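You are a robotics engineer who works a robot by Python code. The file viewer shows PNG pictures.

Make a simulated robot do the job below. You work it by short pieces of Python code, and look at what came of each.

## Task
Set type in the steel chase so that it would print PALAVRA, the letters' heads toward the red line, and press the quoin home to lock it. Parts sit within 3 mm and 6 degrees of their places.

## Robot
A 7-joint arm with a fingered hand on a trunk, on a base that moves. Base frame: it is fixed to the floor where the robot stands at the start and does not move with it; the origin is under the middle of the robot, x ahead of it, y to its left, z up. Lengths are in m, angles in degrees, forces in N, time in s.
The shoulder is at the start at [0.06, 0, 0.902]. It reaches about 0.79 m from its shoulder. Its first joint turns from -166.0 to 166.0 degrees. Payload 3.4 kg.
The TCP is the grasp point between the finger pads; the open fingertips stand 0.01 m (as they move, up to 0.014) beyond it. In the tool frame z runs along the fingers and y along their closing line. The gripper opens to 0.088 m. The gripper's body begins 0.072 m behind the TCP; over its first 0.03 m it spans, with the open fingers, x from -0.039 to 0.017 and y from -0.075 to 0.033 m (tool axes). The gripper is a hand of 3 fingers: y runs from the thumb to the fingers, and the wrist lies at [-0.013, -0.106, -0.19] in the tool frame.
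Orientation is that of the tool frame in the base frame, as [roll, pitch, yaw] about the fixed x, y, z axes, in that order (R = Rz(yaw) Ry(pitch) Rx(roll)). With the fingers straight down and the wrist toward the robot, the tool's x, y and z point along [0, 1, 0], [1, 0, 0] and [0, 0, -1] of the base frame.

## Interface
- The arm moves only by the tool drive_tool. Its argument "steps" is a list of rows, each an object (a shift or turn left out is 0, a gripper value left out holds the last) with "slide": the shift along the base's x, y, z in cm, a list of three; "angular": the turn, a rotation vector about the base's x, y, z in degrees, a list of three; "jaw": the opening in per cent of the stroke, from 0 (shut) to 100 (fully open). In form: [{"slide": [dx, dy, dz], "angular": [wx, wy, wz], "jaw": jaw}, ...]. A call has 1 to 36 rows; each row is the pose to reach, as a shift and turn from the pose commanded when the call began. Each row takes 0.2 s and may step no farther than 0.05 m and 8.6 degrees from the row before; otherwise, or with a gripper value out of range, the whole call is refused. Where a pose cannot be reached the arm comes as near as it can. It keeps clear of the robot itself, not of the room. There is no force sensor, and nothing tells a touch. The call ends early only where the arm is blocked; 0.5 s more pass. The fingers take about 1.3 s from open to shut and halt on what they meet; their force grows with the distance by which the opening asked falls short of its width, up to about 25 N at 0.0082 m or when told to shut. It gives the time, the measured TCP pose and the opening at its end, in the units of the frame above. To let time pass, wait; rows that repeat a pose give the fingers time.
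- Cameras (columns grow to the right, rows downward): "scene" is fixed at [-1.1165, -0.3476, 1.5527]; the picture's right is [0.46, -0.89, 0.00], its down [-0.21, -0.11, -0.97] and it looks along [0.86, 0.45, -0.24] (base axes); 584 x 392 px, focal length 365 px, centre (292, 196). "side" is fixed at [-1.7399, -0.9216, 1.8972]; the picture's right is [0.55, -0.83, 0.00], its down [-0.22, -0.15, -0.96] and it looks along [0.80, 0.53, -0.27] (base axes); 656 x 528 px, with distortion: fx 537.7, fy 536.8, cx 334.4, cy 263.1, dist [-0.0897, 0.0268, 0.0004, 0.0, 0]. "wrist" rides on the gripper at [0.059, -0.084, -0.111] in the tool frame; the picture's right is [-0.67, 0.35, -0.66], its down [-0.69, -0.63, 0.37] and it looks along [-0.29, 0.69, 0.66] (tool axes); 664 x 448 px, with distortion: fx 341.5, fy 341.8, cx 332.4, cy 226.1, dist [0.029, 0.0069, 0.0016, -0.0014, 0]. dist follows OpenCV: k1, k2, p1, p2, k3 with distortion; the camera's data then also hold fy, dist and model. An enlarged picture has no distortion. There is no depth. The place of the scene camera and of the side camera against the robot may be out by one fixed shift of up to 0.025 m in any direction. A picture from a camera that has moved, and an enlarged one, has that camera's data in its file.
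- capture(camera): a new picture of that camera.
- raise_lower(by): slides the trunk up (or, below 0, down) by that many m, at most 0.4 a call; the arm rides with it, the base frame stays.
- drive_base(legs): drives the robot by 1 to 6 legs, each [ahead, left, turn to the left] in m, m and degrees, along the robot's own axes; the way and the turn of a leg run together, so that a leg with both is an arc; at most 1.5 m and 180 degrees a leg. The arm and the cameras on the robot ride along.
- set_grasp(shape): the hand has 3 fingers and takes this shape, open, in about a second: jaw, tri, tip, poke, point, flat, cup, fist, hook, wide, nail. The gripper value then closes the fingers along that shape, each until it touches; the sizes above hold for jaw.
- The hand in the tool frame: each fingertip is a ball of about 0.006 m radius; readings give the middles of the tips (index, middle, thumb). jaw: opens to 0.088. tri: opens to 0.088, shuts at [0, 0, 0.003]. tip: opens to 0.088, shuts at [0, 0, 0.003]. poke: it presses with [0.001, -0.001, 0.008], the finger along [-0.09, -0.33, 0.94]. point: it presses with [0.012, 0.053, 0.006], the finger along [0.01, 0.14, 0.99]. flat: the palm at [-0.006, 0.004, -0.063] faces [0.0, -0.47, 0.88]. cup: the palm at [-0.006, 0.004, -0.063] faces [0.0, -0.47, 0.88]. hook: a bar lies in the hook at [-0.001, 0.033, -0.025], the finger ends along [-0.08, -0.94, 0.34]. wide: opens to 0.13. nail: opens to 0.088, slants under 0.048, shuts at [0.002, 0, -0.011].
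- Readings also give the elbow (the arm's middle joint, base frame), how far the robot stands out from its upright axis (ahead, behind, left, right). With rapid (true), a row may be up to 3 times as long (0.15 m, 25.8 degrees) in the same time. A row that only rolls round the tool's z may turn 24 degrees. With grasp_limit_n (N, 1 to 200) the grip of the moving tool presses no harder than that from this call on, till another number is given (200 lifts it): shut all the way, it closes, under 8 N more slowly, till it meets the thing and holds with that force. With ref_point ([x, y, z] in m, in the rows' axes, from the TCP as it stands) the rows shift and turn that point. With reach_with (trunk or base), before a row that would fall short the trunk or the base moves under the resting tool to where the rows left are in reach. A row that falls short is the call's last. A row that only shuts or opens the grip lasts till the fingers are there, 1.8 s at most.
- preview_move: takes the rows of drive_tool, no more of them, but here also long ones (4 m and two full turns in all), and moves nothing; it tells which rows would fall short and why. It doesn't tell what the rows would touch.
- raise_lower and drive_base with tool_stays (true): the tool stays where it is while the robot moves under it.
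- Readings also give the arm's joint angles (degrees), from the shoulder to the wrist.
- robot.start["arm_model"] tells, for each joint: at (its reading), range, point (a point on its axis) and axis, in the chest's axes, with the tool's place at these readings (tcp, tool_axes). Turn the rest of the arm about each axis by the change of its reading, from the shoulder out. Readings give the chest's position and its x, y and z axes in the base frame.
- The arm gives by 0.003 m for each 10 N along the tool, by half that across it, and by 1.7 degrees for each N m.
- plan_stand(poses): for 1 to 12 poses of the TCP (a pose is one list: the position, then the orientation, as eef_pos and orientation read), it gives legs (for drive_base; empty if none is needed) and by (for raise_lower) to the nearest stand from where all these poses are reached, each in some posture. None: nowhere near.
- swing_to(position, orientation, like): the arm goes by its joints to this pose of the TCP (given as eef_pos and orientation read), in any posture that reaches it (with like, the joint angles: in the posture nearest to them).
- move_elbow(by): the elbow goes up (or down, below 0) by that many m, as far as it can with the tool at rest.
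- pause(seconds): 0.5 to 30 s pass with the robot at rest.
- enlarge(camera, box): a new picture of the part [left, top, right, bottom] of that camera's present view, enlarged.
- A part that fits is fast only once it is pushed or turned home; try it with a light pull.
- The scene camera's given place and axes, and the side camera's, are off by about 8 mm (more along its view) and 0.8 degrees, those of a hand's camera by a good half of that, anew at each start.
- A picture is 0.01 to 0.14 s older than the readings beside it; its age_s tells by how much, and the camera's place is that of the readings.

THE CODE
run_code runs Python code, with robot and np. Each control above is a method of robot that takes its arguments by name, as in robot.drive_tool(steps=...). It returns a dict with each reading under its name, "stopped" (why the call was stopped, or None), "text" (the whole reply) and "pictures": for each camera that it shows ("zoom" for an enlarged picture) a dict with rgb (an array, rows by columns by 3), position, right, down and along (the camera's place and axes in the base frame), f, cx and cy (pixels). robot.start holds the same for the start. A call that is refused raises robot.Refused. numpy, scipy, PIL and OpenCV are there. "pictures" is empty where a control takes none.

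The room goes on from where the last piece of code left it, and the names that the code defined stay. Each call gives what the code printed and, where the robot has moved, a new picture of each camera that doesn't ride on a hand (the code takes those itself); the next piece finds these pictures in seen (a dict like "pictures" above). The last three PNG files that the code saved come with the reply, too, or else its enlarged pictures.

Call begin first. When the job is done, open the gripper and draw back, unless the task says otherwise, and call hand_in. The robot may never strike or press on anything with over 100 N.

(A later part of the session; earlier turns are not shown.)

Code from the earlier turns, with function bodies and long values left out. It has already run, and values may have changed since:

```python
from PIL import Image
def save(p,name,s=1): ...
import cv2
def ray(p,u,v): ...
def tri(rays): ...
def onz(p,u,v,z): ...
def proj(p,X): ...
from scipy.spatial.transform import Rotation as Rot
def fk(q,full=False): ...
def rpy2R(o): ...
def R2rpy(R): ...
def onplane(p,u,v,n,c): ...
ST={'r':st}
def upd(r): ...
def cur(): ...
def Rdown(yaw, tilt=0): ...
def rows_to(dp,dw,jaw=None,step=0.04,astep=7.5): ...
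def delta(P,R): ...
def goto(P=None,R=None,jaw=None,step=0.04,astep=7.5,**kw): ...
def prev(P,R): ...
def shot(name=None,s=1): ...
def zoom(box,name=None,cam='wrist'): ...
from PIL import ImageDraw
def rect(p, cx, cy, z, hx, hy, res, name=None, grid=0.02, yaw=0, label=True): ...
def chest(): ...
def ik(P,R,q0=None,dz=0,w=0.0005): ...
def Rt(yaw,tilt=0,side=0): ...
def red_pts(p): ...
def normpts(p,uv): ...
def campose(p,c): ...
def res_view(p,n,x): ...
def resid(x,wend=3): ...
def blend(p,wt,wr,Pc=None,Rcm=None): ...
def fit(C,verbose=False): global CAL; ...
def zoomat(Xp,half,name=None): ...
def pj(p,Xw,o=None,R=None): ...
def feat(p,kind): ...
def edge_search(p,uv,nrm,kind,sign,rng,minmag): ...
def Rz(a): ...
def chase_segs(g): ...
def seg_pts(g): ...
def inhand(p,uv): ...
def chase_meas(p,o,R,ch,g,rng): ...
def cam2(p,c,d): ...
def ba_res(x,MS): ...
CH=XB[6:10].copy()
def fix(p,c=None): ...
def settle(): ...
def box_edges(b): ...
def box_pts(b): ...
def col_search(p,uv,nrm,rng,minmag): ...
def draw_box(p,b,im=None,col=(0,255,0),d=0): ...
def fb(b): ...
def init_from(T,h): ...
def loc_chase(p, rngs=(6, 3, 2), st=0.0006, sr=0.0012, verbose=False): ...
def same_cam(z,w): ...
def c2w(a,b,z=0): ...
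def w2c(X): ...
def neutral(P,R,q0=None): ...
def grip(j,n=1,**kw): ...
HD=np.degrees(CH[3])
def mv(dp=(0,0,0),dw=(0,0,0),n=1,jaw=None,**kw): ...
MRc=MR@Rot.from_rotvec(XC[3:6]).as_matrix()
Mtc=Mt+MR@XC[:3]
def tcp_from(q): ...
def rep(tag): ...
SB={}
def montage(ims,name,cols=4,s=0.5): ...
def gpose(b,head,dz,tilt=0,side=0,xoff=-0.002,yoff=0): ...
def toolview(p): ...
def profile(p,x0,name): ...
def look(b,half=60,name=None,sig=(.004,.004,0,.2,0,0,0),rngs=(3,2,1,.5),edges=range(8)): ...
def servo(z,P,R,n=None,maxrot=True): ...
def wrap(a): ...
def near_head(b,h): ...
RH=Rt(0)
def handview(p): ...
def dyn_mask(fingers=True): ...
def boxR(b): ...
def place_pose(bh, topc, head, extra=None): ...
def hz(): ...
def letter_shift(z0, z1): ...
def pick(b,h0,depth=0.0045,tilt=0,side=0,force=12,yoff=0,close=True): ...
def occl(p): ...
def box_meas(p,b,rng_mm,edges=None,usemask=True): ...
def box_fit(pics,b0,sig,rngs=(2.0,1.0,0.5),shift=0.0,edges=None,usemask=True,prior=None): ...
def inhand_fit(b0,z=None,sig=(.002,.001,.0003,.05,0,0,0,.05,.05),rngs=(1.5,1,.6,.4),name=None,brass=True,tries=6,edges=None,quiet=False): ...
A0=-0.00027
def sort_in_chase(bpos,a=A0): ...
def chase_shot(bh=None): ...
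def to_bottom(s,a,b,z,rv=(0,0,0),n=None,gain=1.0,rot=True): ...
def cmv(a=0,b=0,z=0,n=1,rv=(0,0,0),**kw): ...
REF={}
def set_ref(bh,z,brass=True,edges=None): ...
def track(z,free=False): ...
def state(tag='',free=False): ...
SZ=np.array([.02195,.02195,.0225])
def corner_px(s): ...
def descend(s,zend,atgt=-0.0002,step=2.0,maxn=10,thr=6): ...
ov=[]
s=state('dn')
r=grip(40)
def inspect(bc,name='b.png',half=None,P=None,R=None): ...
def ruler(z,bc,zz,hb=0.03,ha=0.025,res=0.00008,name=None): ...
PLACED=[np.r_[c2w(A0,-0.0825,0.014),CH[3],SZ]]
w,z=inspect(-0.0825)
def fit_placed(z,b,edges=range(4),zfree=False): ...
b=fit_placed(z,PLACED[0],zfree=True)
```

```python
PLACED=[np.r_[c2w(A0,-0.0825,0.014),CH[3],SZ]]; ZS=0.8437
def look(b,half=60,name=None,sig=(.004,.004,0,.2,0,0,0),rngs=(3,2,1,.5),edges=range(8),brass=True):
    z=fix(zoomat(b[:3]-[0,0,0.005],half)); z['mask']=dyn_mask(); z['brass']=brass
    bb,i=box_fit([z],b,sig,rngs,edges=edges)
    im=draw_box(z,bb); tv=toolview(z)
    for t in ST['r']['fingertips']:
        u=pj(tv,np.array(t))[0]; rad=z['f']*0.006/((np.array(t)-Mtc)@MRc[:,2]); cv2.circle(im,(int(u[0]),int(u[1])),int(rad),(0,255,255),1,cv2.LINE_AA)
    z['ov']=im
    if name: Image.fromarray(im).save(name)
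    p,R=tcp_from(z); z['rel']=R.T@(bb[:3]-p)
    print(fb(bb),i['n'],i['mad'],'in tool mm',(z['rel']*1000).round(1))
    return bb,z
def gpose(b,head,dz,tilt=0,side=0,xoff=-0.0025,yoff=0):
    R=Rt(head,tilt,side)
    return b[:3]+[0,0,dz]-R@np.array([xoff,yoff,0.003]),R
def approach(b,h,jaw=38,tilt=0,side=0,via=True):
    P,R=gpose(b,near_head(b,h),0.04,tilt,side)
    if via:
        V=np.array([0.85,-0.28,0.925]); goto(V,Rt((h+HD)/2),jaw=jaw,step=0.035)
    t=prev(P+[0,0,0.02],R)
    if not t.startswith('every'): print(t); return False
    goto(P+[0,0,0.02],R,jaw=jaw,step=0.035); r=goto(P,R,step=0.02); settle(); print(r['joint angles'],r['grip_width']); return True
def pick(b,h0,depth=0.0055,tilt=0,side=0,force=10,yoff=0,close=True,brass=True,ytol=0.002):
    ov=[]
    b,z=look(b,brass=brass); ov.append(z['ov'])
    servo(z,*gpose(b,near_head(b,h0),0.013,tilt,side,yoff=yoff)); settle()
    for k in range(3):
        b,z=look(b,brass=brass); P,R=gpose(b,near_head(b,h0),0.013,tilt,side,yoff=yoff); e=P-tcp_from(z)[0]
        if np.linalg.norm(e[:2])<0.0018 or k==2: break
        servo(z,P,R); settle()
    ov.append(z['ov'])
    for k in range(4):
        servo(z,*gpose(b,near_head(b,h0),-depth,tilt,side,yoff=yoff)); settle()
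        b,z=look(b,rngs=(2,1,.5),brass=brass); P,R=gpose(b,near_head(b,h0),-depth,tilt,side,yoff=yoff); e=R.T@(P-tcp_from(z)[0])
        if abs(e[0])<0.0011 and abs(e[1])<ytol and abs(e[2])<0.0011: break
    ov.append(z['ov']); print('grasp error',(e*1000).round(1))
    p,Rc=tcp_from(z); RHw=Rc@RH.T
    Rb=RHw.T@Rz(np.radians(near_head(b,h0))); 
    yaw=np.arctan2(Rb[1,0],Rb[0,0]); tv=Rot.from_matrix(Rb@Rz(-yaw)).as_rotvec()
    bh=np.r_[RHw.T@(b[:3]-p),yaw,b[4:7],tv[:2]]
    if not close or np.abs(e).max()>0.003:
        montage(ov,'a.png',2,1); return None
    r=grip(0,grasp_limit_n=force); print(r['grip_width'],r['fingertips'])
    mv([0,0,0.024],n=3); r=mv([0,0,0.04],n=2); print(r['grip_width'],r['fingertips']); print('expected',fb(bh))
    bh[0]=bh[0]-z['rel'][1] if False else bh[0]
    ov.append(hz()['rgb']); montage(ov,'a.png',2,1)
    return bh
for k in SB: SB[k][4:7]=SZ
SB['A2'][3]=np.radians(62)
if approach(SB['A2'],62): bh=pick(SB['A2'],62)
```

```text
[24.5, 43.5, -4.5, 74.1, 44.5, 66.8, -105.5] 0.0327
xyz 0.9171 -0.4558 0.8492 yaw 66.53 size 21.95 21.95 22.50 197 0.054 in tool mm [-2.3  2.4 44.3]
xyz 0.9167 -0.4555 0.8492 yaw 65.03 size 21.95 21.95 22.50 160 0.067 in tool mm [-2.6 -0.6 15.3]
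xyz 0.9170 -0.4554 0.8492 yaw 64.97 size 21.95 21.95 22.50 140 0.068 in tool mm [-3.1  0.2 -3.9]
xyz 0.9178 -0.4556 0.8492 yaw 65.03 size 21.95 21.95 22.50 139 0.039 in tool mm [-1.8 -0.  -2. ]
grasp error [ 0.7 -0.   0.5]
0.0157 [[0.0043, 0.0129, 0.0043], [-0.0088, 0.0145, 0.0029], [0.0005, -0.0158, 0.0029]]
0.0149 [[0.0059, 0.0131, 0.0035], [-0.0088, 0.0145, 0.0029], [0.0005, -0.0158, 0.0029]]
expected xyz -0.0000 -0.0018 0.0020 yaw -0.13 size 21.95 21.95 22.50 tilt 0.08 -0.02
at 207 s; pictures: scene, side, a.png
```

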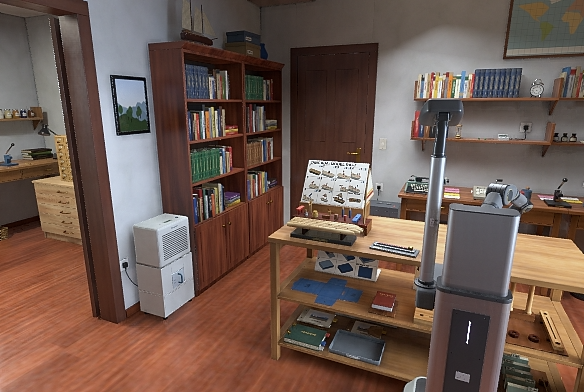

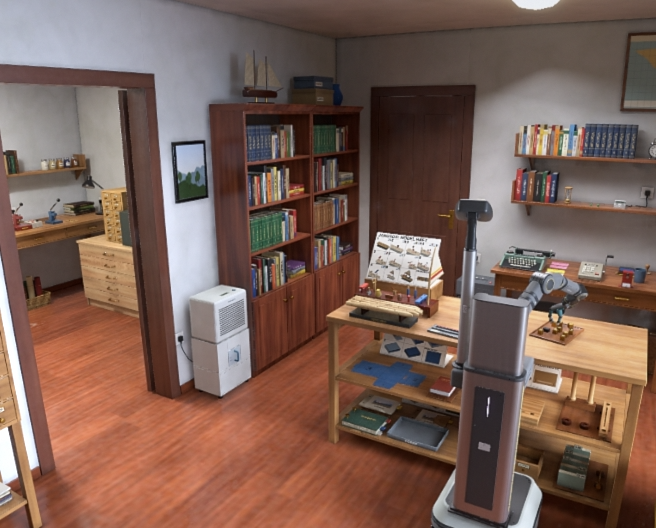

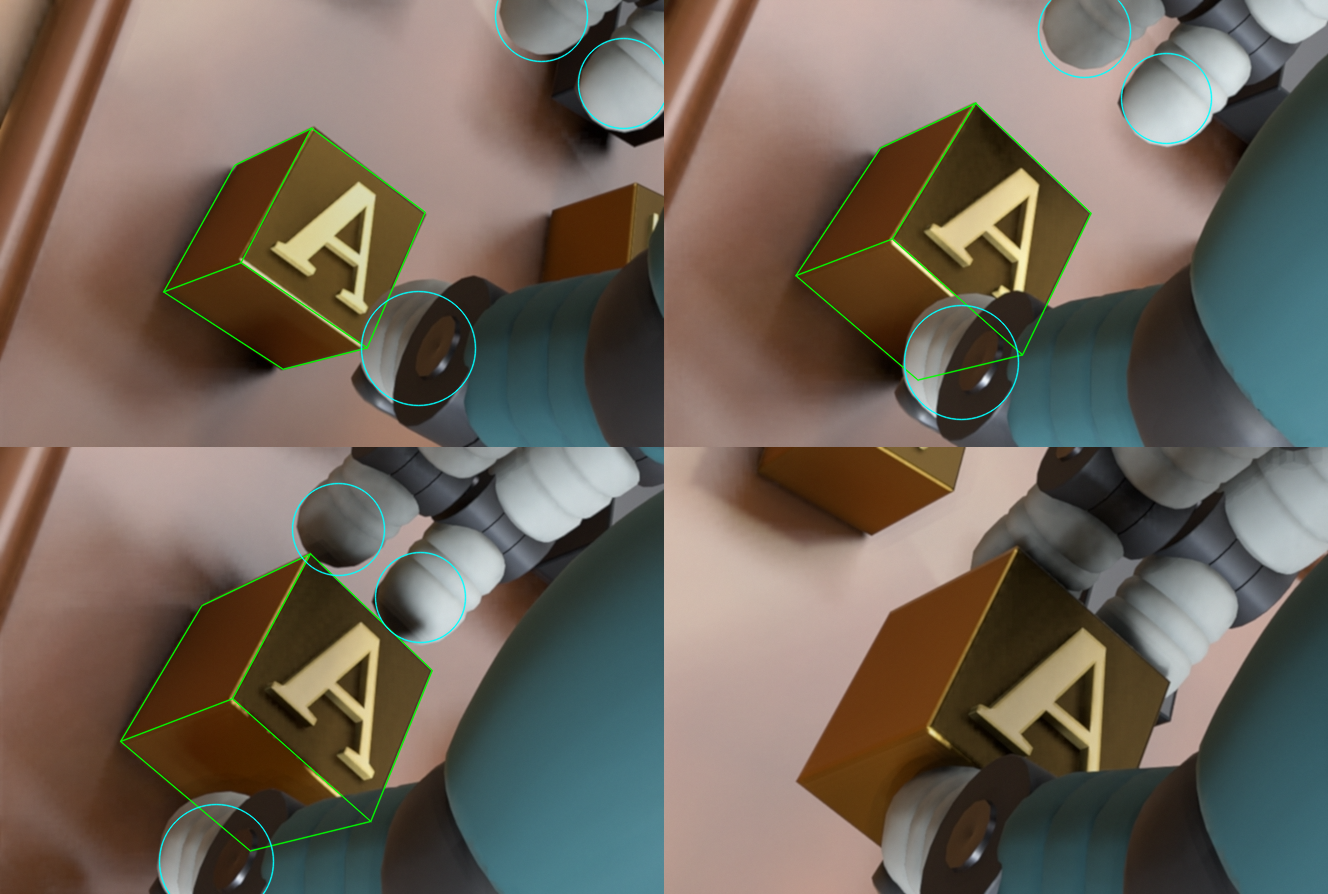

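```python
def carry_ref(bexp,brass=True,bt=-0.1):
    goto(np.array([0.85,-0.28,0.92]),Rt((np.degrees(np.arctan2(cur()[1][1,1],cur()[1][0,1]))+HD)/2),step=0.03,astep=6)
    r=goto(c2w(0.085,bt-0.03,0.06),Rt(HD),step=0.03,astep=6); settle(); print(r['joint angles'],r['grip_width'],r['fingertips'])
    b0=np.array(bexp,float); b0[0]=-0.0005; b0[3]=0; b0[7:9]=0
    b1,z=inhand_fit(b0,sig=(.002,.002,.0005,.05,0,0,0,.05,.05),brass=brass)
    b0=b1.copy(); b0[2]=bexp[2]-0.0005
    bh,z=inhand_fit(b0,z,sig=(.002,.002,.001,.05,0,0,0,.05,.05),brass=brass,tries=3); set_ref(bh,z,brass)
    return bh,z
def letter_shift(a,b): return ''
def hover(bt,zlow=0.0035):
    bh=REF['bh']
    P,R=place_pose(bh,c2w(A0,bt,bh[6]+0.028),HD)
    goto(P,R,step=0.02,astep=6); settle(); s=state('hi')
    to_bottom(s,0,bt,0.020); settle(); s=state('20')
    if np.abs(s['bot'][1]-bt)>0.002: to_bottom(s,0,bt,0.020); settle(); s=state('20')
    to_bottom(s,0,bt,0.007); settle(); s=state('7')
    for k in range(4):
        to_bottom(s,0,bt,zlow,rot=np.abs(s['rv']).max()>0.6); settle(); s=state('low')
        if abs(s['bot'][0])<0.0006 and abs(s['rv'][2])<0.8: break
    return s
def insert(s,zend=-0.006,maxn=10,maxlag=0.0022):
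    ov=[]; h0=s['bh'].copy(); off0=s['bot']-w2c(s['p']); c0=corner_px(s)
    for k in range(maxn):
        if s['bot'][2]<zend: return s,ov,True
        ha=w2c(s['p'])[0]+off0[0]   # where the foot would be without contact
        da=np.clip(-ha*1000*0.6,-0.8,0.8) if abs(ha)>0.0003 else 0
        cmv(a=da,z=-2); settle()
        if s['bot'][2]<0.002: REF['edges']=[0,1,2,3,4,5,6,7,8,9,11]
        s=state('dn'); ov.append(s['z']['ov'])
        d=np.linalg.norm(corner_px(s)-c0,axis=1).max()
        if d>13: print('shifted in hand by',d.round(1),'px'); return s,ov,False
    return s,ov,False
bh,z=carry_ref(bh); ov0=[z['ov']]
BT=-0.0825+0.022
s=hover(BT+0.005); ov0.append(s['z']['ov'])
s,ov,ok=insert(s); print(ok)
montage(ov0+ov[-4:],'a.png',3,0.66)
```

```text
[-78.0, 14.2, -43.8, 122.8, -40.2, 24.7, 78.7] 0.0152 [[0.0059, 0.0131, 0.0035], [-0.0088, 0.0145, 0.0029], [0.0008, -0.0161, 0.0031]]
in hand: xyz -0.0005 -0.0012 0.0021 yaw 0.23 size 21.95 21.95 22.50 tilt 0.07 2.45 38.3 200 0.028
in hand: xyz -0.0005 -0.0012 0.0021 yaw 0.23 size 21.95 21.95 22.50 tilt 0.07 2.46 38.3 200 0.028
off by [0.0031 0.0016 0.0001] [-0.2918 -0.2356  0.1489] time: 213.5
eef_pos: [0.6939, -0.0559, 0.8918]
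orientation: [177.8, -0.2, 85.6]
grip_width: 0.0153
shape: jaw
fingertips: [[0.0059, 0.0131, 0.0035], [-0.0088, 0.0145, 0.0029], [0.0013, -0.0156, 0.0026]]
joint angles: [-94.8, 17.6, -40.1, 121.9, -44.6, 35.3, 101.0]
elbow: [0.4249, -0.2505, 1.2732]
jo
hi bot [ -1.81 -57.21  28.57] rot [-0.2  0.5 -0.2] | hand [-0.5 -0.9  2.2] [-0.4  2.7  0. ]  | tcp [ -1.3 -56.2  48.8] d [-0.2 -0.9 -0.2] 146
20 bot [  0.82 -55.55  19.39] rot [ 0.5 -0.1  0.2] | hand [-0.6 -1.   2.2] [0.2 2.7 0.4]  | tcp [  1.2 -54.7  39.8] d [-0.1 -0.3 -1. ] 141
7 bot [  0.33 -53.78   6.66] rot [-0.3  0.1  0.2] | hand [-0.6 -1.   2.2] [0.1 2.7 0.5]  | tcp [  0.8 -52.7  27. ] d [-0.4 -0.3  0.2] 138
low bot [  0.96 -55.44   4.2 ] rot [-0.3  0.3  0.2] | hand [-0.7 -1.   2.3] [0.1 2.9 0.5]  | tcp [  1.6 -54.4  24.5] d [-0.1 -0.3 -0.7] 136
low bot [ -0.35 -55.31   3.72] rot [-0.5 -0.1 -1.7] | hand [-0.8 -0.4  2.2] [-0.1  2.5 -1.4]  | tcp [  0.3 -54.7  24.1] d [-0.6  0.1 -0.2] 135
low bot [ -0.17 -56.3    3.09] rot [-0.4  0.2  1.1] | hand [-1.  -0.8  2.3] [-0.4  2.5 -0.2]  | tcp [  0.7 -55.3  23.4] d [-0.9 -0.  -0.1] 138
low bot [ -0.71 -54.9    3.26] rot [ 0.3 -0.   0. ] | hand [-0.9 -0.8  2.2] [-0.3  2.6 -0.2]  | tcp [  0.  -54.1  23.6] d [-0.   0.  -0.2] 136
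dn bot [ -0.48 -55.48   1.72] rot [ 0.2 -0.1  0. ] | hand [-0.9 -0.8  2.2] [-0.4  2.5 -0.2]  | tcp [  0.2 -54.7  22.1] d [-0.3 -0.1 -0.9] 134
dn bot [ -0.33 -55.08  -0.73] rot [ 0.1  0.  -0. ] | hand [-1.  -0.8  2.2] [-0.5  2.6 -0.2]  | tcp [  0.5 -54.2  19.6] d [-0.9 -0.4  0.4] 133
dn bot [ -0.33 -55.74  -3.01] rot [ 0.4  0.3 -0. ] | hand [-1.  -0.9  2.2] [-0.2  2.9 -0.3]  | tcp [  0.7 -55.   17.3] d [-0.8 -0.9 -0.1] 134
dn bot [ -0.46 -54.66  -5.02] rot [0.5 0.2 0.2] | hand [-1.1 -0.8  2.3] [-0.2  2.8 -0. ]  | tcp [  0.6 -54.   15.3] d [0.2 0.3 0.5] 130
dn bot [ -0.38 -55.3   -6.7 ] rot [0.6 0.4 0.1] | hand [-1.2 -0.8  2.3] [-0.1  2.9 -0.1]  | tcp [  0.7 -54.7  13.6] d [-0.3 -0.1 -0.7] 129
True
at 228 s; pictures: scene, side, a.png
```

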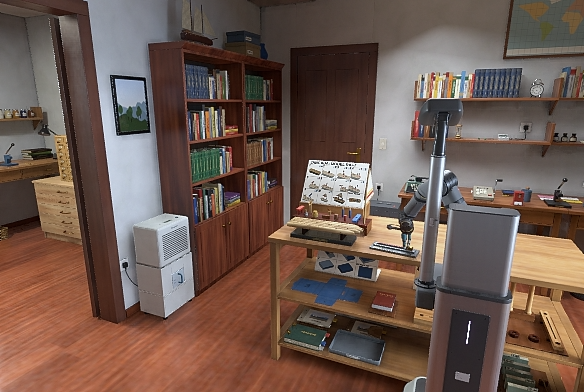

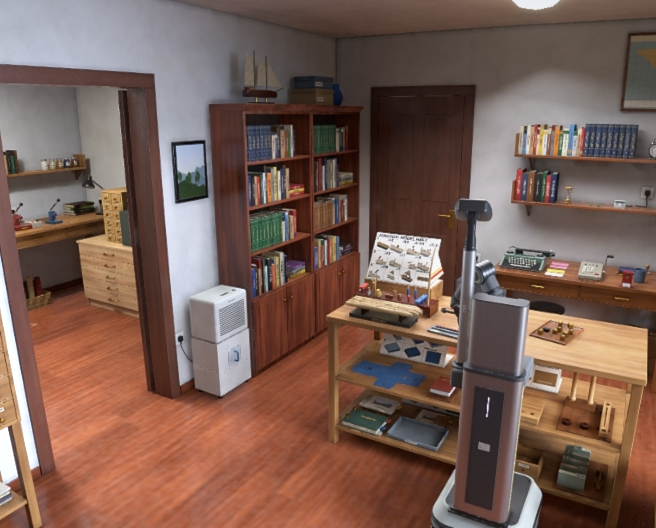

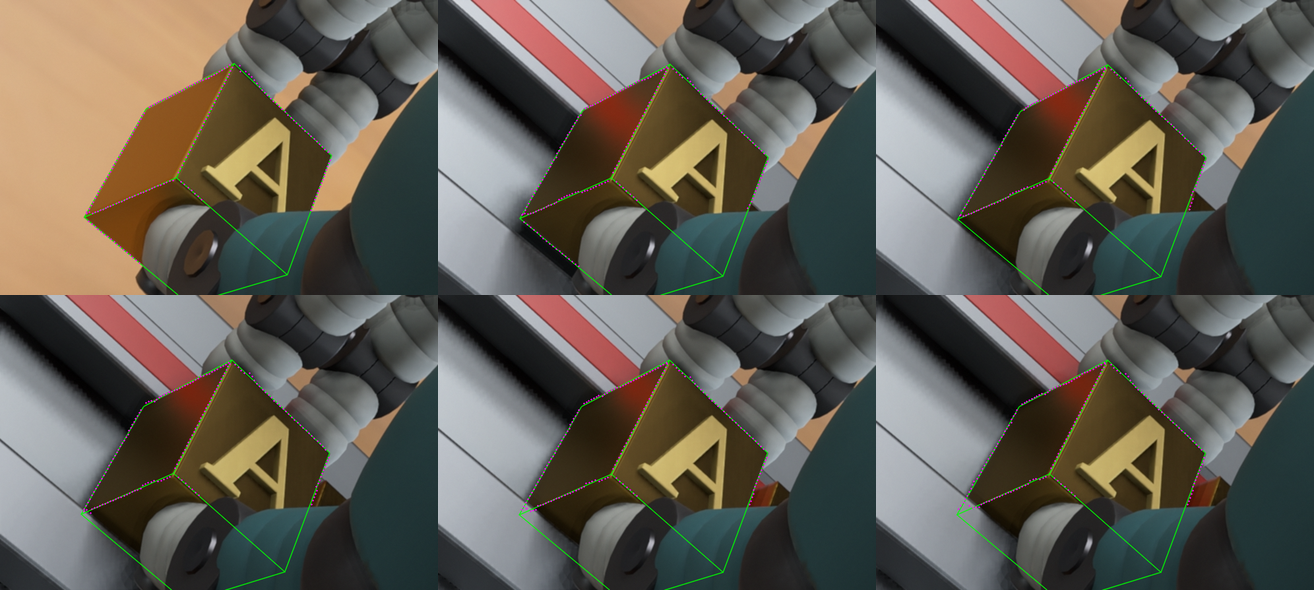

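```python
def seat(s,bt,over=0.0005):
    ov=[]; off0=s['bot']-w2c(s['p']); h0=s['bh'].copy()
    for k in range(6):
        free=w2c(s['p'])+off0; rem=(bt-over)-free[1]
        if rem>-0.0003 or s['bh'][1]-h0[1]>0.0008: break
        cmv(b=max(rem*1000,-3.0),z=np.clip((-0.0068-free[2])*600,-1,1),n=2 if rem<-0.002 else 1); settle(); s=state('sl'); ov.append(s['z']['ov'])
    for k in range(3):
        free=w2c(s['p'])+off0
        if free[2]<-0.0078: break
        cmv(b=np.clip(((bt-over)-free[1])*1000,-0.7,0),z=max((-0.0084-free[2])*1000,-2)); settle(); s=state('seat'); ov.append(s['z']['ov'])
    return s,ov
def release_inspect(bt):
    r=grip(40); print(r['grip_width'],r['eef_pos'])
    cmv(z=40,n=4)
    PLACED.append(np.r_[c2w(A0,bt,0.014),CH[3],SZ])
    w,z=inspect(bt-0.005)
    im=z['rgb'].copy()
    for k in range(max(0,len(PLACED)-2),len(PLACED)):
        PLACED[k]=fit_placed(z,PLACED[k]); draw_box(z,PLACED[k],im)
    ruler(z,bt-0.012,0.014,hb=0.04,name='b.png')
    return w,z,im
s,ov=seat(s,BT)
w,z,im=release_inspect(BT)
montage(ov[-2:]+[im,w['rgb']],'a.png',2,1)
```

```text
sl bot [ -0.55 -58.64  -6.85] rot [ 2.1 -0.1  0.4] | hand [-1.5 -2.1  2.4] [1.5 2.5 0.2]  | tcp [  0.8 -57.3  13.4] d [-0.3 -0.2  0.1] 129
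sl bot [ -0.72 -60.29  -6.85] rot [ 1.4 -0.4 -0.2] | hand [-1.5 -1.2  2.5] [ 0.8  2.2 -0.4]  | tcp [  0.5 -59.6  13.2] d [-0.1 -0.5 -0.2] 126
sl bot [ -0.75 -60.47  -6.45] rot [ 2.  -0.4 -0.3] | hand [-1.4 -0.9  2.5] [ 1.3  2.2 -0.6]  | tcp [  0.3 -60.3  13.6] d [ 0.5 -0.1 -0.5] 125
seat bot [ -0.63 -60.39  -7.57] rot [ 1.1 -0.5 -0.1] | hand [-1.1 -0.7  2.4] [ 0.4  2.1 -0.4]  | tcp [  0.1 -60.1  12.6] d [-0.1 -0.6  0.4] 126
seat bot [ -0.65 -60.24  -7.9 ] rot [ 0.5 -0.1 -0. ] | hand [-1.2 -0.4  2.2] [-0.1  2.5 -0.2]  | tcp [  0.4 -60.1  12.5] d [-0.  -0.6  0.4] 126
seat bot [ -0.69 -60.22  -7.84] rot [ 0.5 -0.1 -0.1] | hand [-1.3 -0.3  2.3] [-0.1  2.4 -0.3]  | tcp [  0.4 -60.1  12.5] d [-0.  -0.6  0.4] 126
0.0344 [0.6966, -0.0608, 0.8544]
placed: a,b,z [ -0.2  -82.34  14.  ] yaw -0.29 96 0.082
placed: a,b,z [  0.22 -60.48  14.  ] yaw -0.04 128 0.115
at 239 s; pictures: scene, side, b.png, a.png
```

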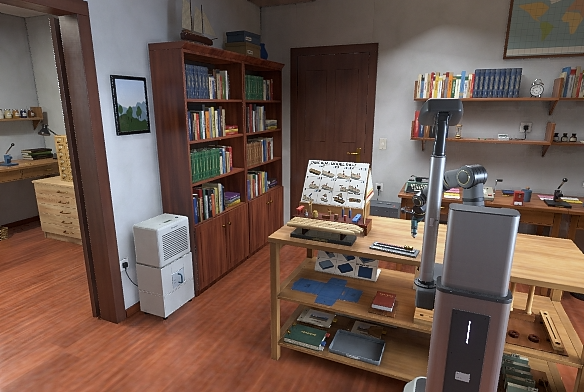

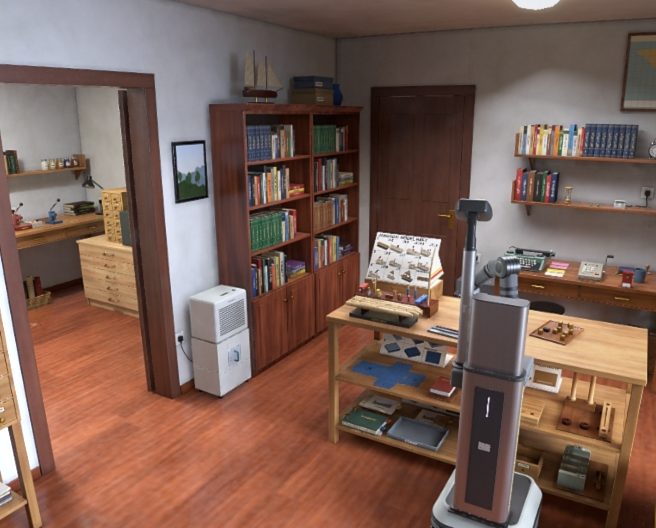

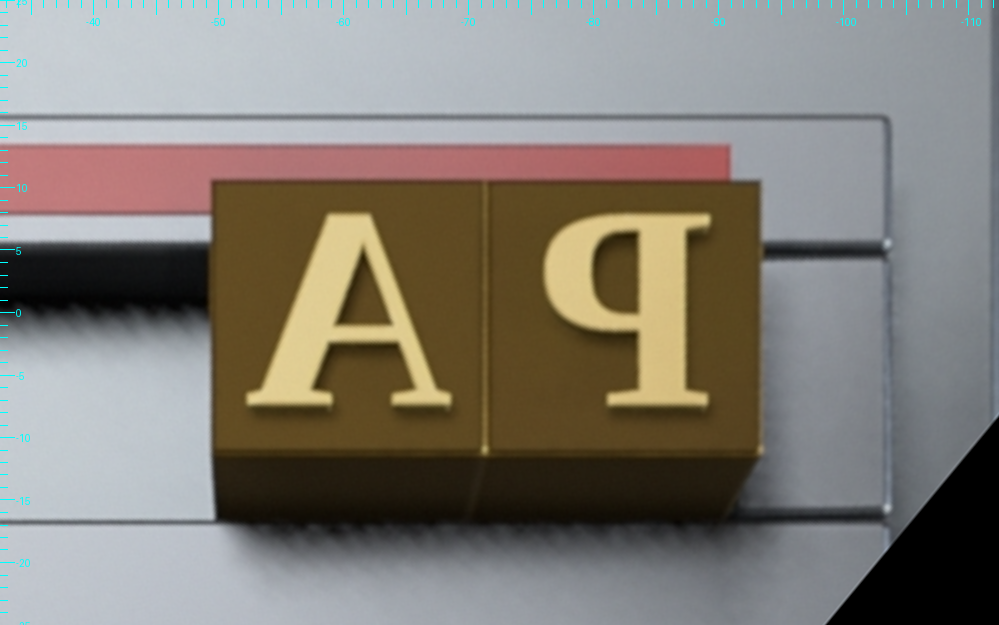

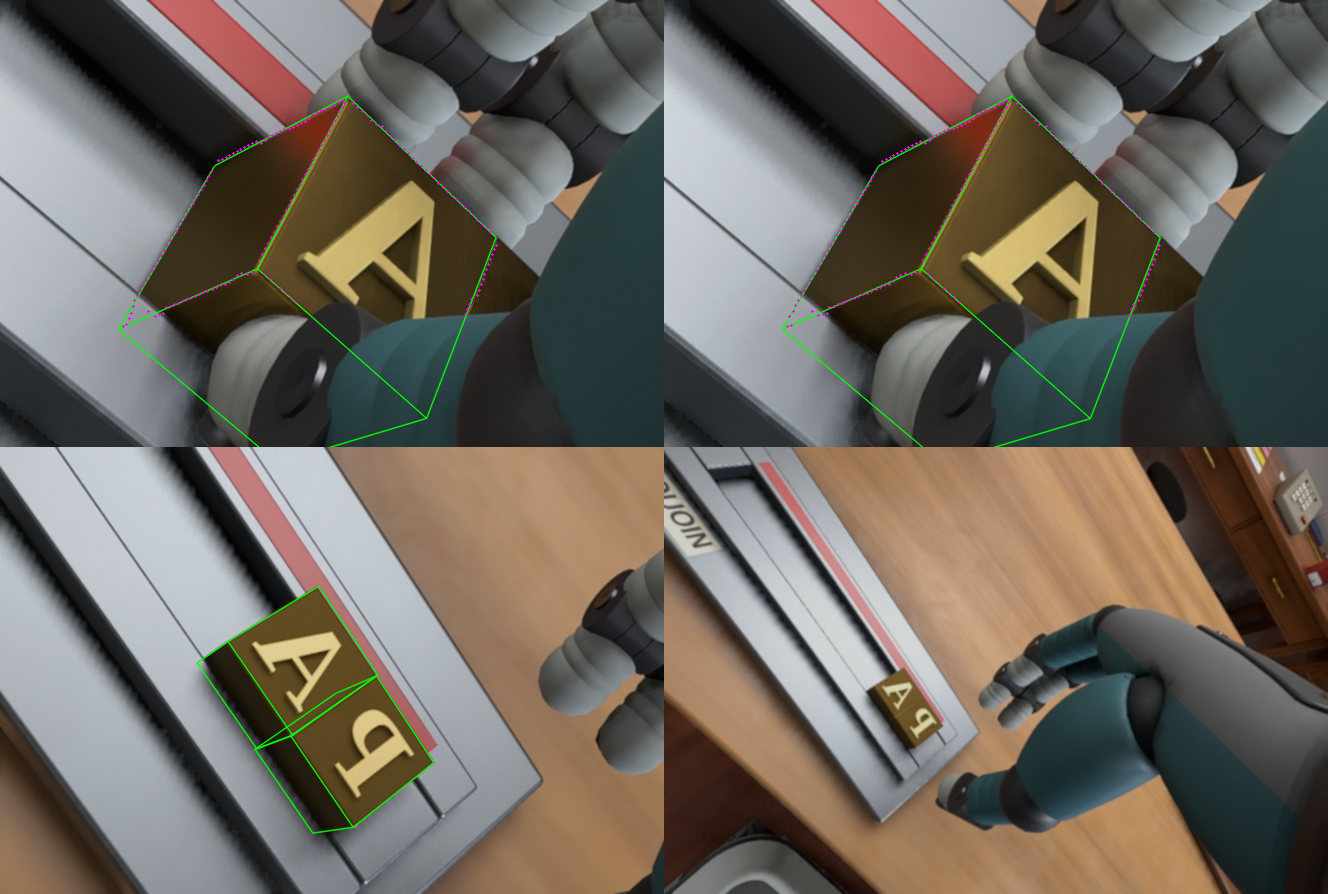

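```python
bh=None
if approach(SB['L'],8.5): bh=pick(SB['L'],8.5)
```

```text
[17.4, 53.8, -14.1, 57.9, 43.0, 42.2, -52.8] 0.0325
xyz 1.0198 -0.5209 0.8492 yaw 8.94 size 21.95 21.95 22.50 195 0.105 in tool mm [-3.1 -0.3 41.8]
xyz 1.0201 -0.5216 0.8492 yaw 9.17 size 21.95 21.95 22.50 167 0.034 in tool mm [-3.3  1.6 16.1]
xyz 1.0192 -0.5221 0.8492 yaw 9.07 size 21.95 21.95 22.50 161 0.079 in tool mm [-2.2 -1.6 15.1]
xyz 1.0200 -0.5210 0.8492 yaw 8.88 size 21.95 21.95 22.50 162 0.067 in tool mm [-3.2  0.2 -1.6]
grasp error [-0.7  0.2  0.9]
0.0174 [[0.0057, 0.0148, 0.0034], [-0.01, 0.0154, 0.0032], [0.0005, -0.0148, 0.0032]]
0.0176 [[0.0057, 0.0148, 0.0034], [-0.01, 0.0154, 0.0032], [0.0005, -0.0148, 0.0032]]
expected xyz 0.0002 -0.0032 0.0016 yaw -0.07 size 21.95 21.95 22.50 tilt -0.11 -0.06
at 254 s; pictures: scene, side, a.png
```

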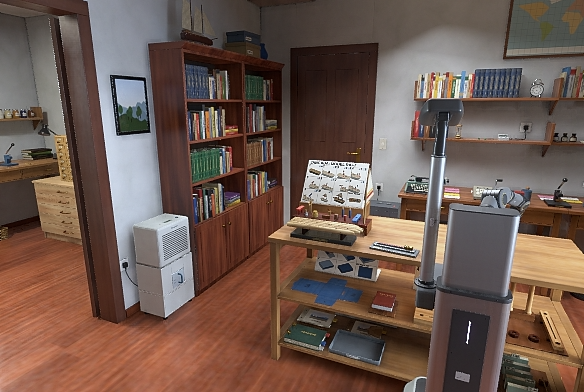

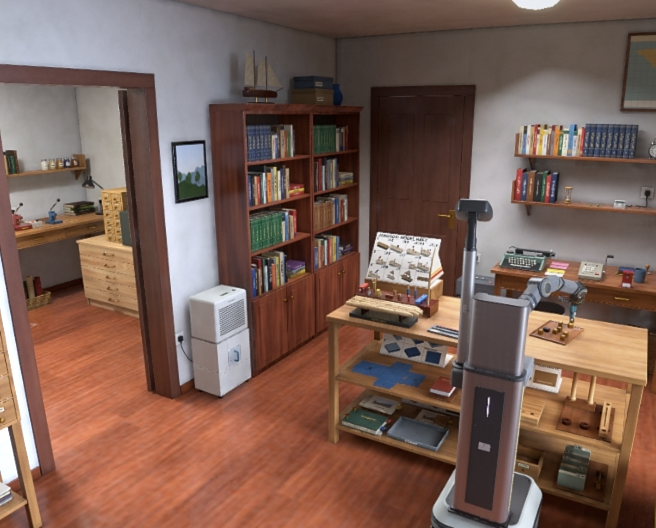

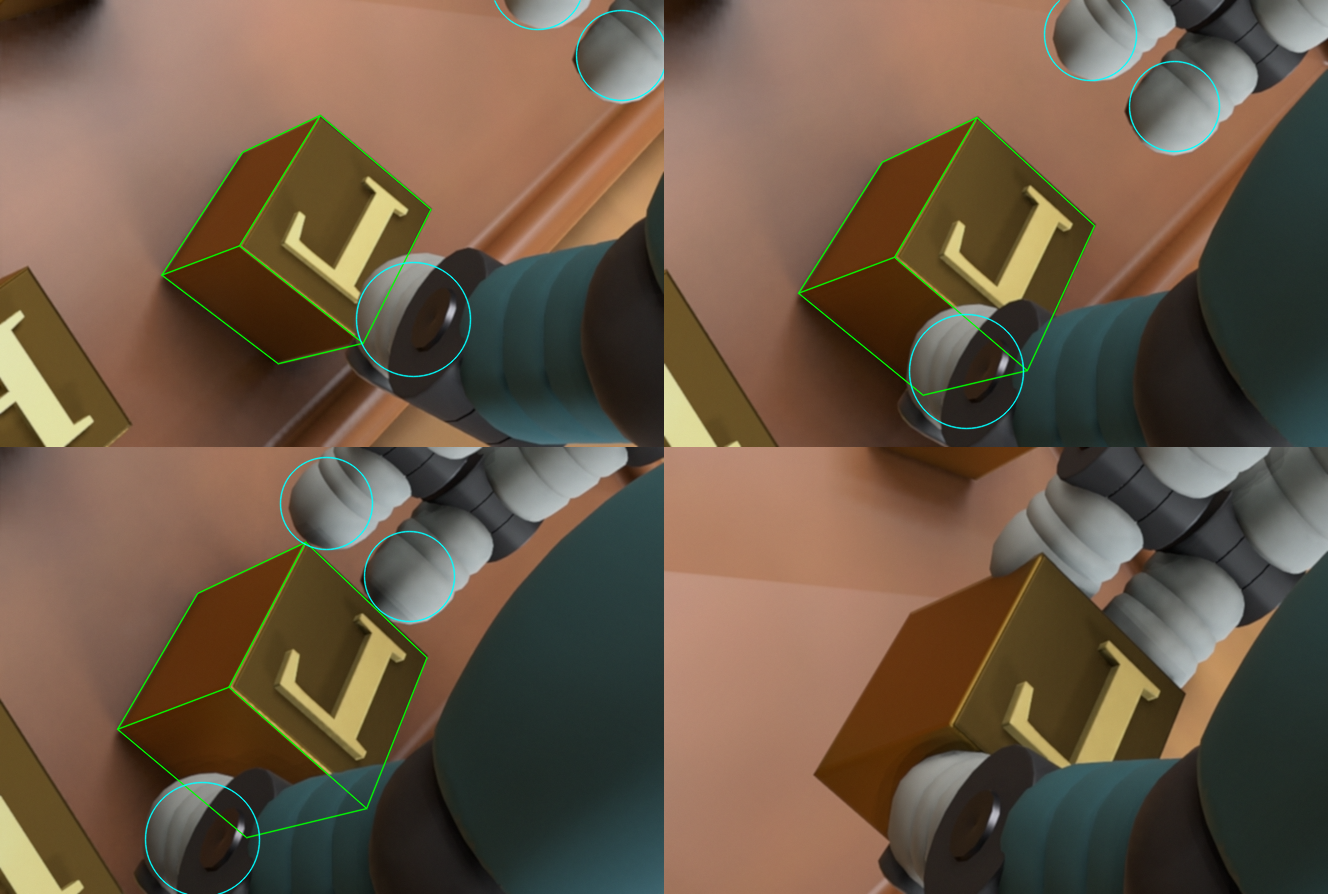

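```python
def set_sort(bh,k):
    global s
    bt=-0.0825+0.02202*k
    bh,z=carry_ref(bh,bt=bt); ov0=[z['ov']]
    s=hover(bt+0.005); ov0.append(s['z']['ov'])
    s,ov,ok=insert(s); print('inserted',ok)
    if not ok:
        montage(ov0+ov[-2:],'a.png',2,1); return False
    s,ov=seat(s,bt)
    w,z,im=release_inspect(bt)
    montage(ov0+ov[-1:]+[im],'a.png',2,1); return True
set_sort(bh,2)
```

```text
off by [0.0013 0.0011 0.003 ] [-0.1084  0.1956  0.0426] time: 257.1
eef_pos: [0.8487, -0.2811, 0.917]
orientation: [179.8, -0.1, 92.4]
grip_width: 0.0176
shape: jaw
fingertips: [[0.0057, 0.0148, 0.0034], [-0.01, 0.0154, 0.0032], [0.0005, -0.0148, 0.0032]]
joint angles: [-45.4, 10.5, -41.2, 123.1, 9.4, 12.1, 0.0]
elbow: [0.4862, -0.3187, 1.2833]
joints al
off by [ 0.0011  0.0025 -0.0057] [0.3064 0.0783 0.1844] time: 259.3
eef_pos: [0.7795, -0.0768, 0.9092]
orientation: [179.9, 0.3, 85.8]
grip_width: 0.0176
shape: jaw
fingertips: [[0.0057, 0.0148, 0.0034], [-0.01, 0.0154, 0.0032], [0.0005, -0.0148, 0.0032]]
joint angles: [-97.8, 33.7, -64.4, 111.8, 2.9, 27.4, 50.1]
elbow: [0.4193, -0.1967, 1.2427]
joints a
[-97.8, 33.7, -64.4, 111.8, 2.9, 27.4, 50.1] 0.0176 [[0.0057, 0.0148, 0.0034], [-0.01, 0.0154, 0.0032], [0.0005, -0.0148, 0.0032]]
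in hand: xyz 0.0008 -0.0038 0.0017 yaw -0.83 size 21.95 21.95 22.50 tilt 1.48 1.30 37.3 193 0.029
in hand: xyz 0.0008 -0.0039 0.0016 yaw -0.83 size 21.95 21.95 22.50 tilt 1.49 1.31 37.3 193 0.029
off by [ 0.0005 -0.0038  0.0004] [-0.0025 -0.2095 -0.2961] time: 261.7
eef_pos: [0.6969, -0.0257, 0.8919]
orientation: [178.9, 1.5, 87.1]
grip_width: 0.0175
shape: jaw
fingertips: [[0.0057, 0.0148, 0.0034], [-0.0086, 0.015, 0.003], [0.0005, -0.0148, 0.0032]]
joint angles: [-110.4, 32.8, -59.8, 113.9, -12.7, 32.8, 75.2]
elbow: [0.3858, -0.2015, 1.2375]
joint
hi bot [ -1.08 -29.7   27.42] rot [-0.7  0.2  1.2] | hand [ 0.6 -3.7  1.8] [ 0.9  1.3 -0. ]  | tcp [ -1.9 -25.8  48. ] d [ 0.4 -0.7  0. ] 140
20 bot [  1.09 -34.66  18.17] rot [ 0.1 -0.4 -0.8] | hand [ 0.6 -3.5  1.6] [ 0.8  1.  -0.8]  | tcp [  0.1 -31.2  39. ] d [0.1 0.1 0.4] 138
7 bot [  0.27 -33.07   6.56] rot [-0.3  0.1 -0.4] | hand [ 0.6 -3.4  1.7] [ 0.8  1.1 -0.9]  | tcp [ -0.6 -29.6  27.3] d [ 0.4 -0.3  0.3] 134
low bot [ -0.91 -33.55   3.91] rot [-0.3  0.3 -0.3] | hand [ 0.5 -3.4  1.8] [ 0.8  1.3 -0.8]  | tcp [ -1.6 -30.1  24.5] d [-0.9 -0.1 -0.4] 132
low bot [  1.25 -33.45   3.17] rot [-0.3  0.3 -0.3] | hand [ 0.5 -3.4  1.8] [ 0.7  1.3 -0.7]  | tcp [  0.6 -29.9  23.8] d [-0.5  0.4 -0.3] 133
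low bot [  0.06 -32.29   2.45] rot [ 0.2 -0.1 -2.3] | hand [ 0.5 -2.8  1.7] [ 1.3  0.9 -2.7]  | tcp [ -0.7 -29.7  23.2] d [ 0.5 -0.2 -0.6] 128
low bot [ -0.26 -34.01   3.12] rot [0.2 0.7 2.3] | hand [ 0.8 -3.3  1.7] [ 1.3  1.6 -0.7]  | tcp [ -1.2 -30.9  23.8] d [-0.4  0.3 -0.1] 134
dn bot [  0.53 -33.53   1.45] rot [-0.   0.5  2.4] | hand [ 0.8 -3.3  1.8] [ 1.1  1.5 -0.6]  | tcp [ -0.4 -30.3  22.1] d [-0.8 -0.4 -0.1] 129
dn bot [ -0.24 -34.1   -0.46] rot [-1.  -0.   1.8] | hand [ 0.8 -3.4  1.7] [ 0.2  1.1 -1.1]  | tcp [ -1.5 -30.4  20.2] d [ 0.2 -0.6 -0.2] 130
dn bot [ -0.5  -33.66  -3.34] rot [-0.4 -0.   1.1] | hand [ 0.6 -3.   1.7] [ 0.8  1.  -1.9]  | tcp [ -1.5 -30.6  17.4] d [ 0.3  0.5 -0.3] 131
dn bot [ -0.33 -33.97  -5.44] rot [-0.4  0.3  1.2] | hand [ 0.5 -3.1  1.7] [ 0.7  1.2 -1.8]  | tcp [ -1.1 -30.8  15.3] d [-0.4 -0.4 -0.8] 129
dn bot [ -0.   -33.78  -7.16] rot [-0.7  0.5  0.9] | hand [ 0.5 -3.2  1.6] [ 0.4  1.5 -2.1]  | tcp [ -0.8 -30.4  13.6] d [ 0.  -0.1  0.7] 128
inserted True
sl bot [ -0.46 -36.28  -6.32] rot [1.  0.4 1.7] | hand [ 0.3 -3.2  1.8] [ 2.   1.3 -1.3]  | tcp [ -0.9 -33.5  14.4] d [ 0.9 -0.1 -0.2] 129
sl bot [ -0.41 -38.34  -6.03] rot [0.3 0.4 1.2] | hand [ 0.4 -2.9  1.7] [ 1.4  1.3 -1.8]  | tcp [ -1.1 -35.6  14.7] d [ 0.5  0.4 -0.2] 127
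seat bot [ -0.28 -38.26  -7.91] rot [-0.1  0.4  1.5] | hand [ 0.5 -3.2  1.6] [ 1.1  1.4 -1.4]  | tcp [ -1.1 -35.1  12.9] d [ 0.3 -0.5 -0.8] 124
0.0333 [0.6971, -0.0353, 0.8566]
placed: a,b,z [ -0.25 -60.64  14.  ] yaw 0.33 96 0.075
placed: a,b,z [ -0.19 -38.15  14.  ] yaw 1.37 128 0.069
at 284 s; pictures: scene, side, b.png, a.png
```

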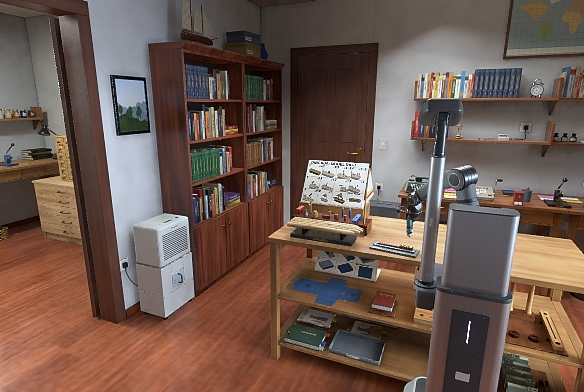

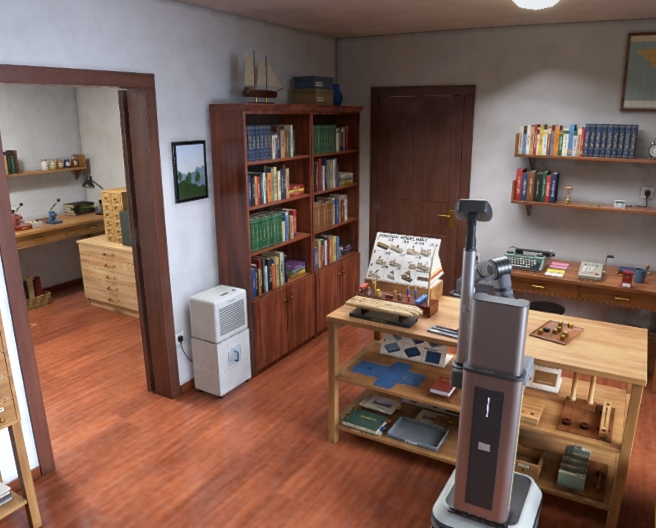

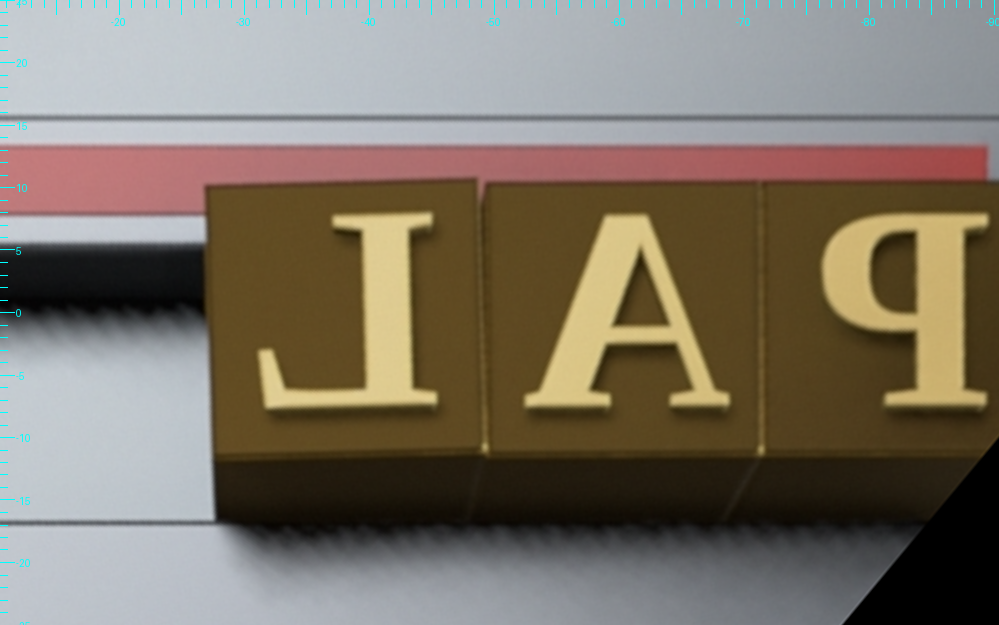

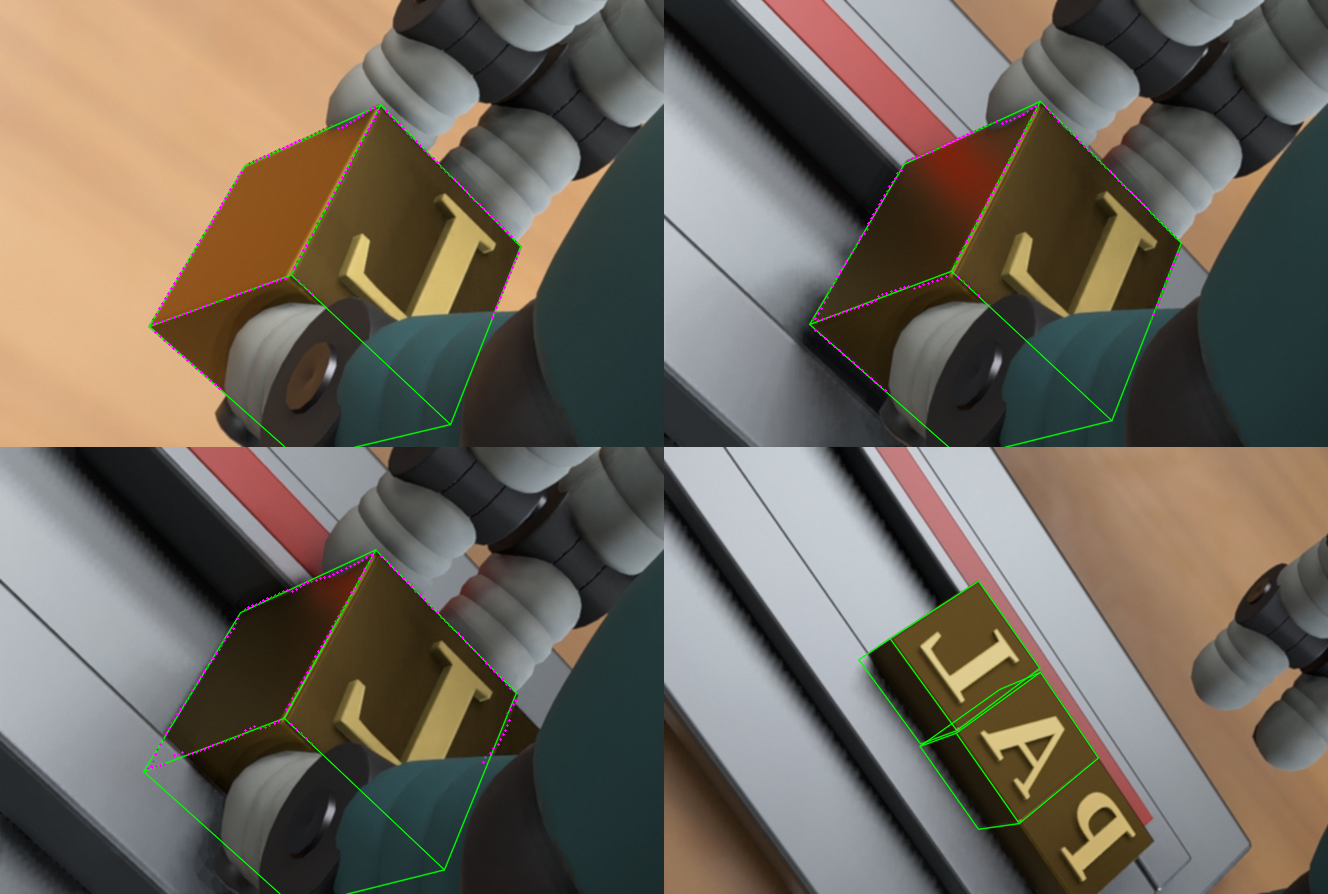

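```python
def hover(bt,zlow=0.0038):
    bh=REF['bh']
    P,R=place_pose(bh,c2w(A0,bt,bh[6]+0.028),HD)
    goto(P,R,step=0.02,astep=6); settle(); s=state('hi')
    to_bottom(s,0,bt,0.020); settle(); s=state('20')
    if np.abs(s['bot'][1]-bt)>0.002: to_bottom(s,0,bt,0.020); settle(); s=state('20')
    to_bottom(s,0,bt,0.008); settle(); s=state('8')
    for k in range(3):
        to_bottom(s,0,bt,zlow,rot=(k==0),gain=1.0 if k==0 else 0.6); settle(); s=state('low')
        if abs(s['bot'][0])<0.0007: break
    return s
print(ST['r']['joint angles'])
bh=None
if approach(SB['A3'],87.4): bh=pick(SB['A3'],87.4)
```

```text
[-103.6, 9.3, -58.3, 120.3, -13.0, 36.0, 49.2]
off by [-0.0038 -0.0006 -0.0009] [-0.0084 -0.1412  0.1923] time: 286.4
eef_pos: [0.8538, -0.2794, 0.9259]
orientation: [-179.9, -0.1, 131.5]
grip_width: 0.0321
shape: jaw
fingertips: [[0.0045, 0.0221, 0.0029], [-0.0095, 0.022, 0.0025], [0.0002, -0.0237, 0.0032]]
joint angles: [-38.3, 19.0, -47.4, 113.9, 64.9, 42.0, -88.5]
elbow: [0.5178, -0.3047, 1.2704]
jo
off by [0.003  0.0015 0.0037] [ 0.0999 -0.0045  0.042 ] time: 288.4
eef_pos: [0.9117, -0.5018, 0.9085]
orientation: [-179.9, 0.0, 177.4]
grip_width: 0.0321
shape: jaw
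fingertips: [[0.0045, 0.0221, 0.0029], [-0.0095, 0.022, 0.0025], [0.0002, -0.0237, 0.0032]]
joint angles: [18.4, 66.2, -37.0, 37.7, 64.6, 103.3, -122.0]
elbow: [0.6577, -0.4408, 1.1125]
joi
[18.4, 67.9, -36.3, 37.3, 64.6, 101.6, -122.4] 0.0321
xyz 0.9181 -0.5002 0.8492 yaw 85.66 size 21.95 21.95 22.50 196 0.107 in tool mm [-2.7  0.6 43.8]
xyz 0.9186 -0.5003 0.8492 yaw 86.07 size 21.95 21.95 22.50 157 0.071 in tool mm [-2.7 -0.4 16.3]
xyz 0.9190 -0.5000 0.8492 yaw 86.43 size 21.95 21.95 22.50 140 0.044 in tool mm [-2.9  1.2 -2.9]
grasp error [-0.4  1.2 -0.4]
0.0178 [[0.005, 0.0154, 0.003], [-0.0088, 0.0154, 0.003], [0.0006, -0.0147, 0.0018]]
0.0176 [[0.0049, 0.0144, 0.003], [-0.0095, 0.0145, 0.0026], [0.0006, -0.0147, 0.0018]]
expected xyz 0.0012 -0.0029 0.0029 yaw 0.46 size 21.95 21.95 22.50 tilt -0.08 0.12
at 296 s; pictures: scene, side, a.png
```

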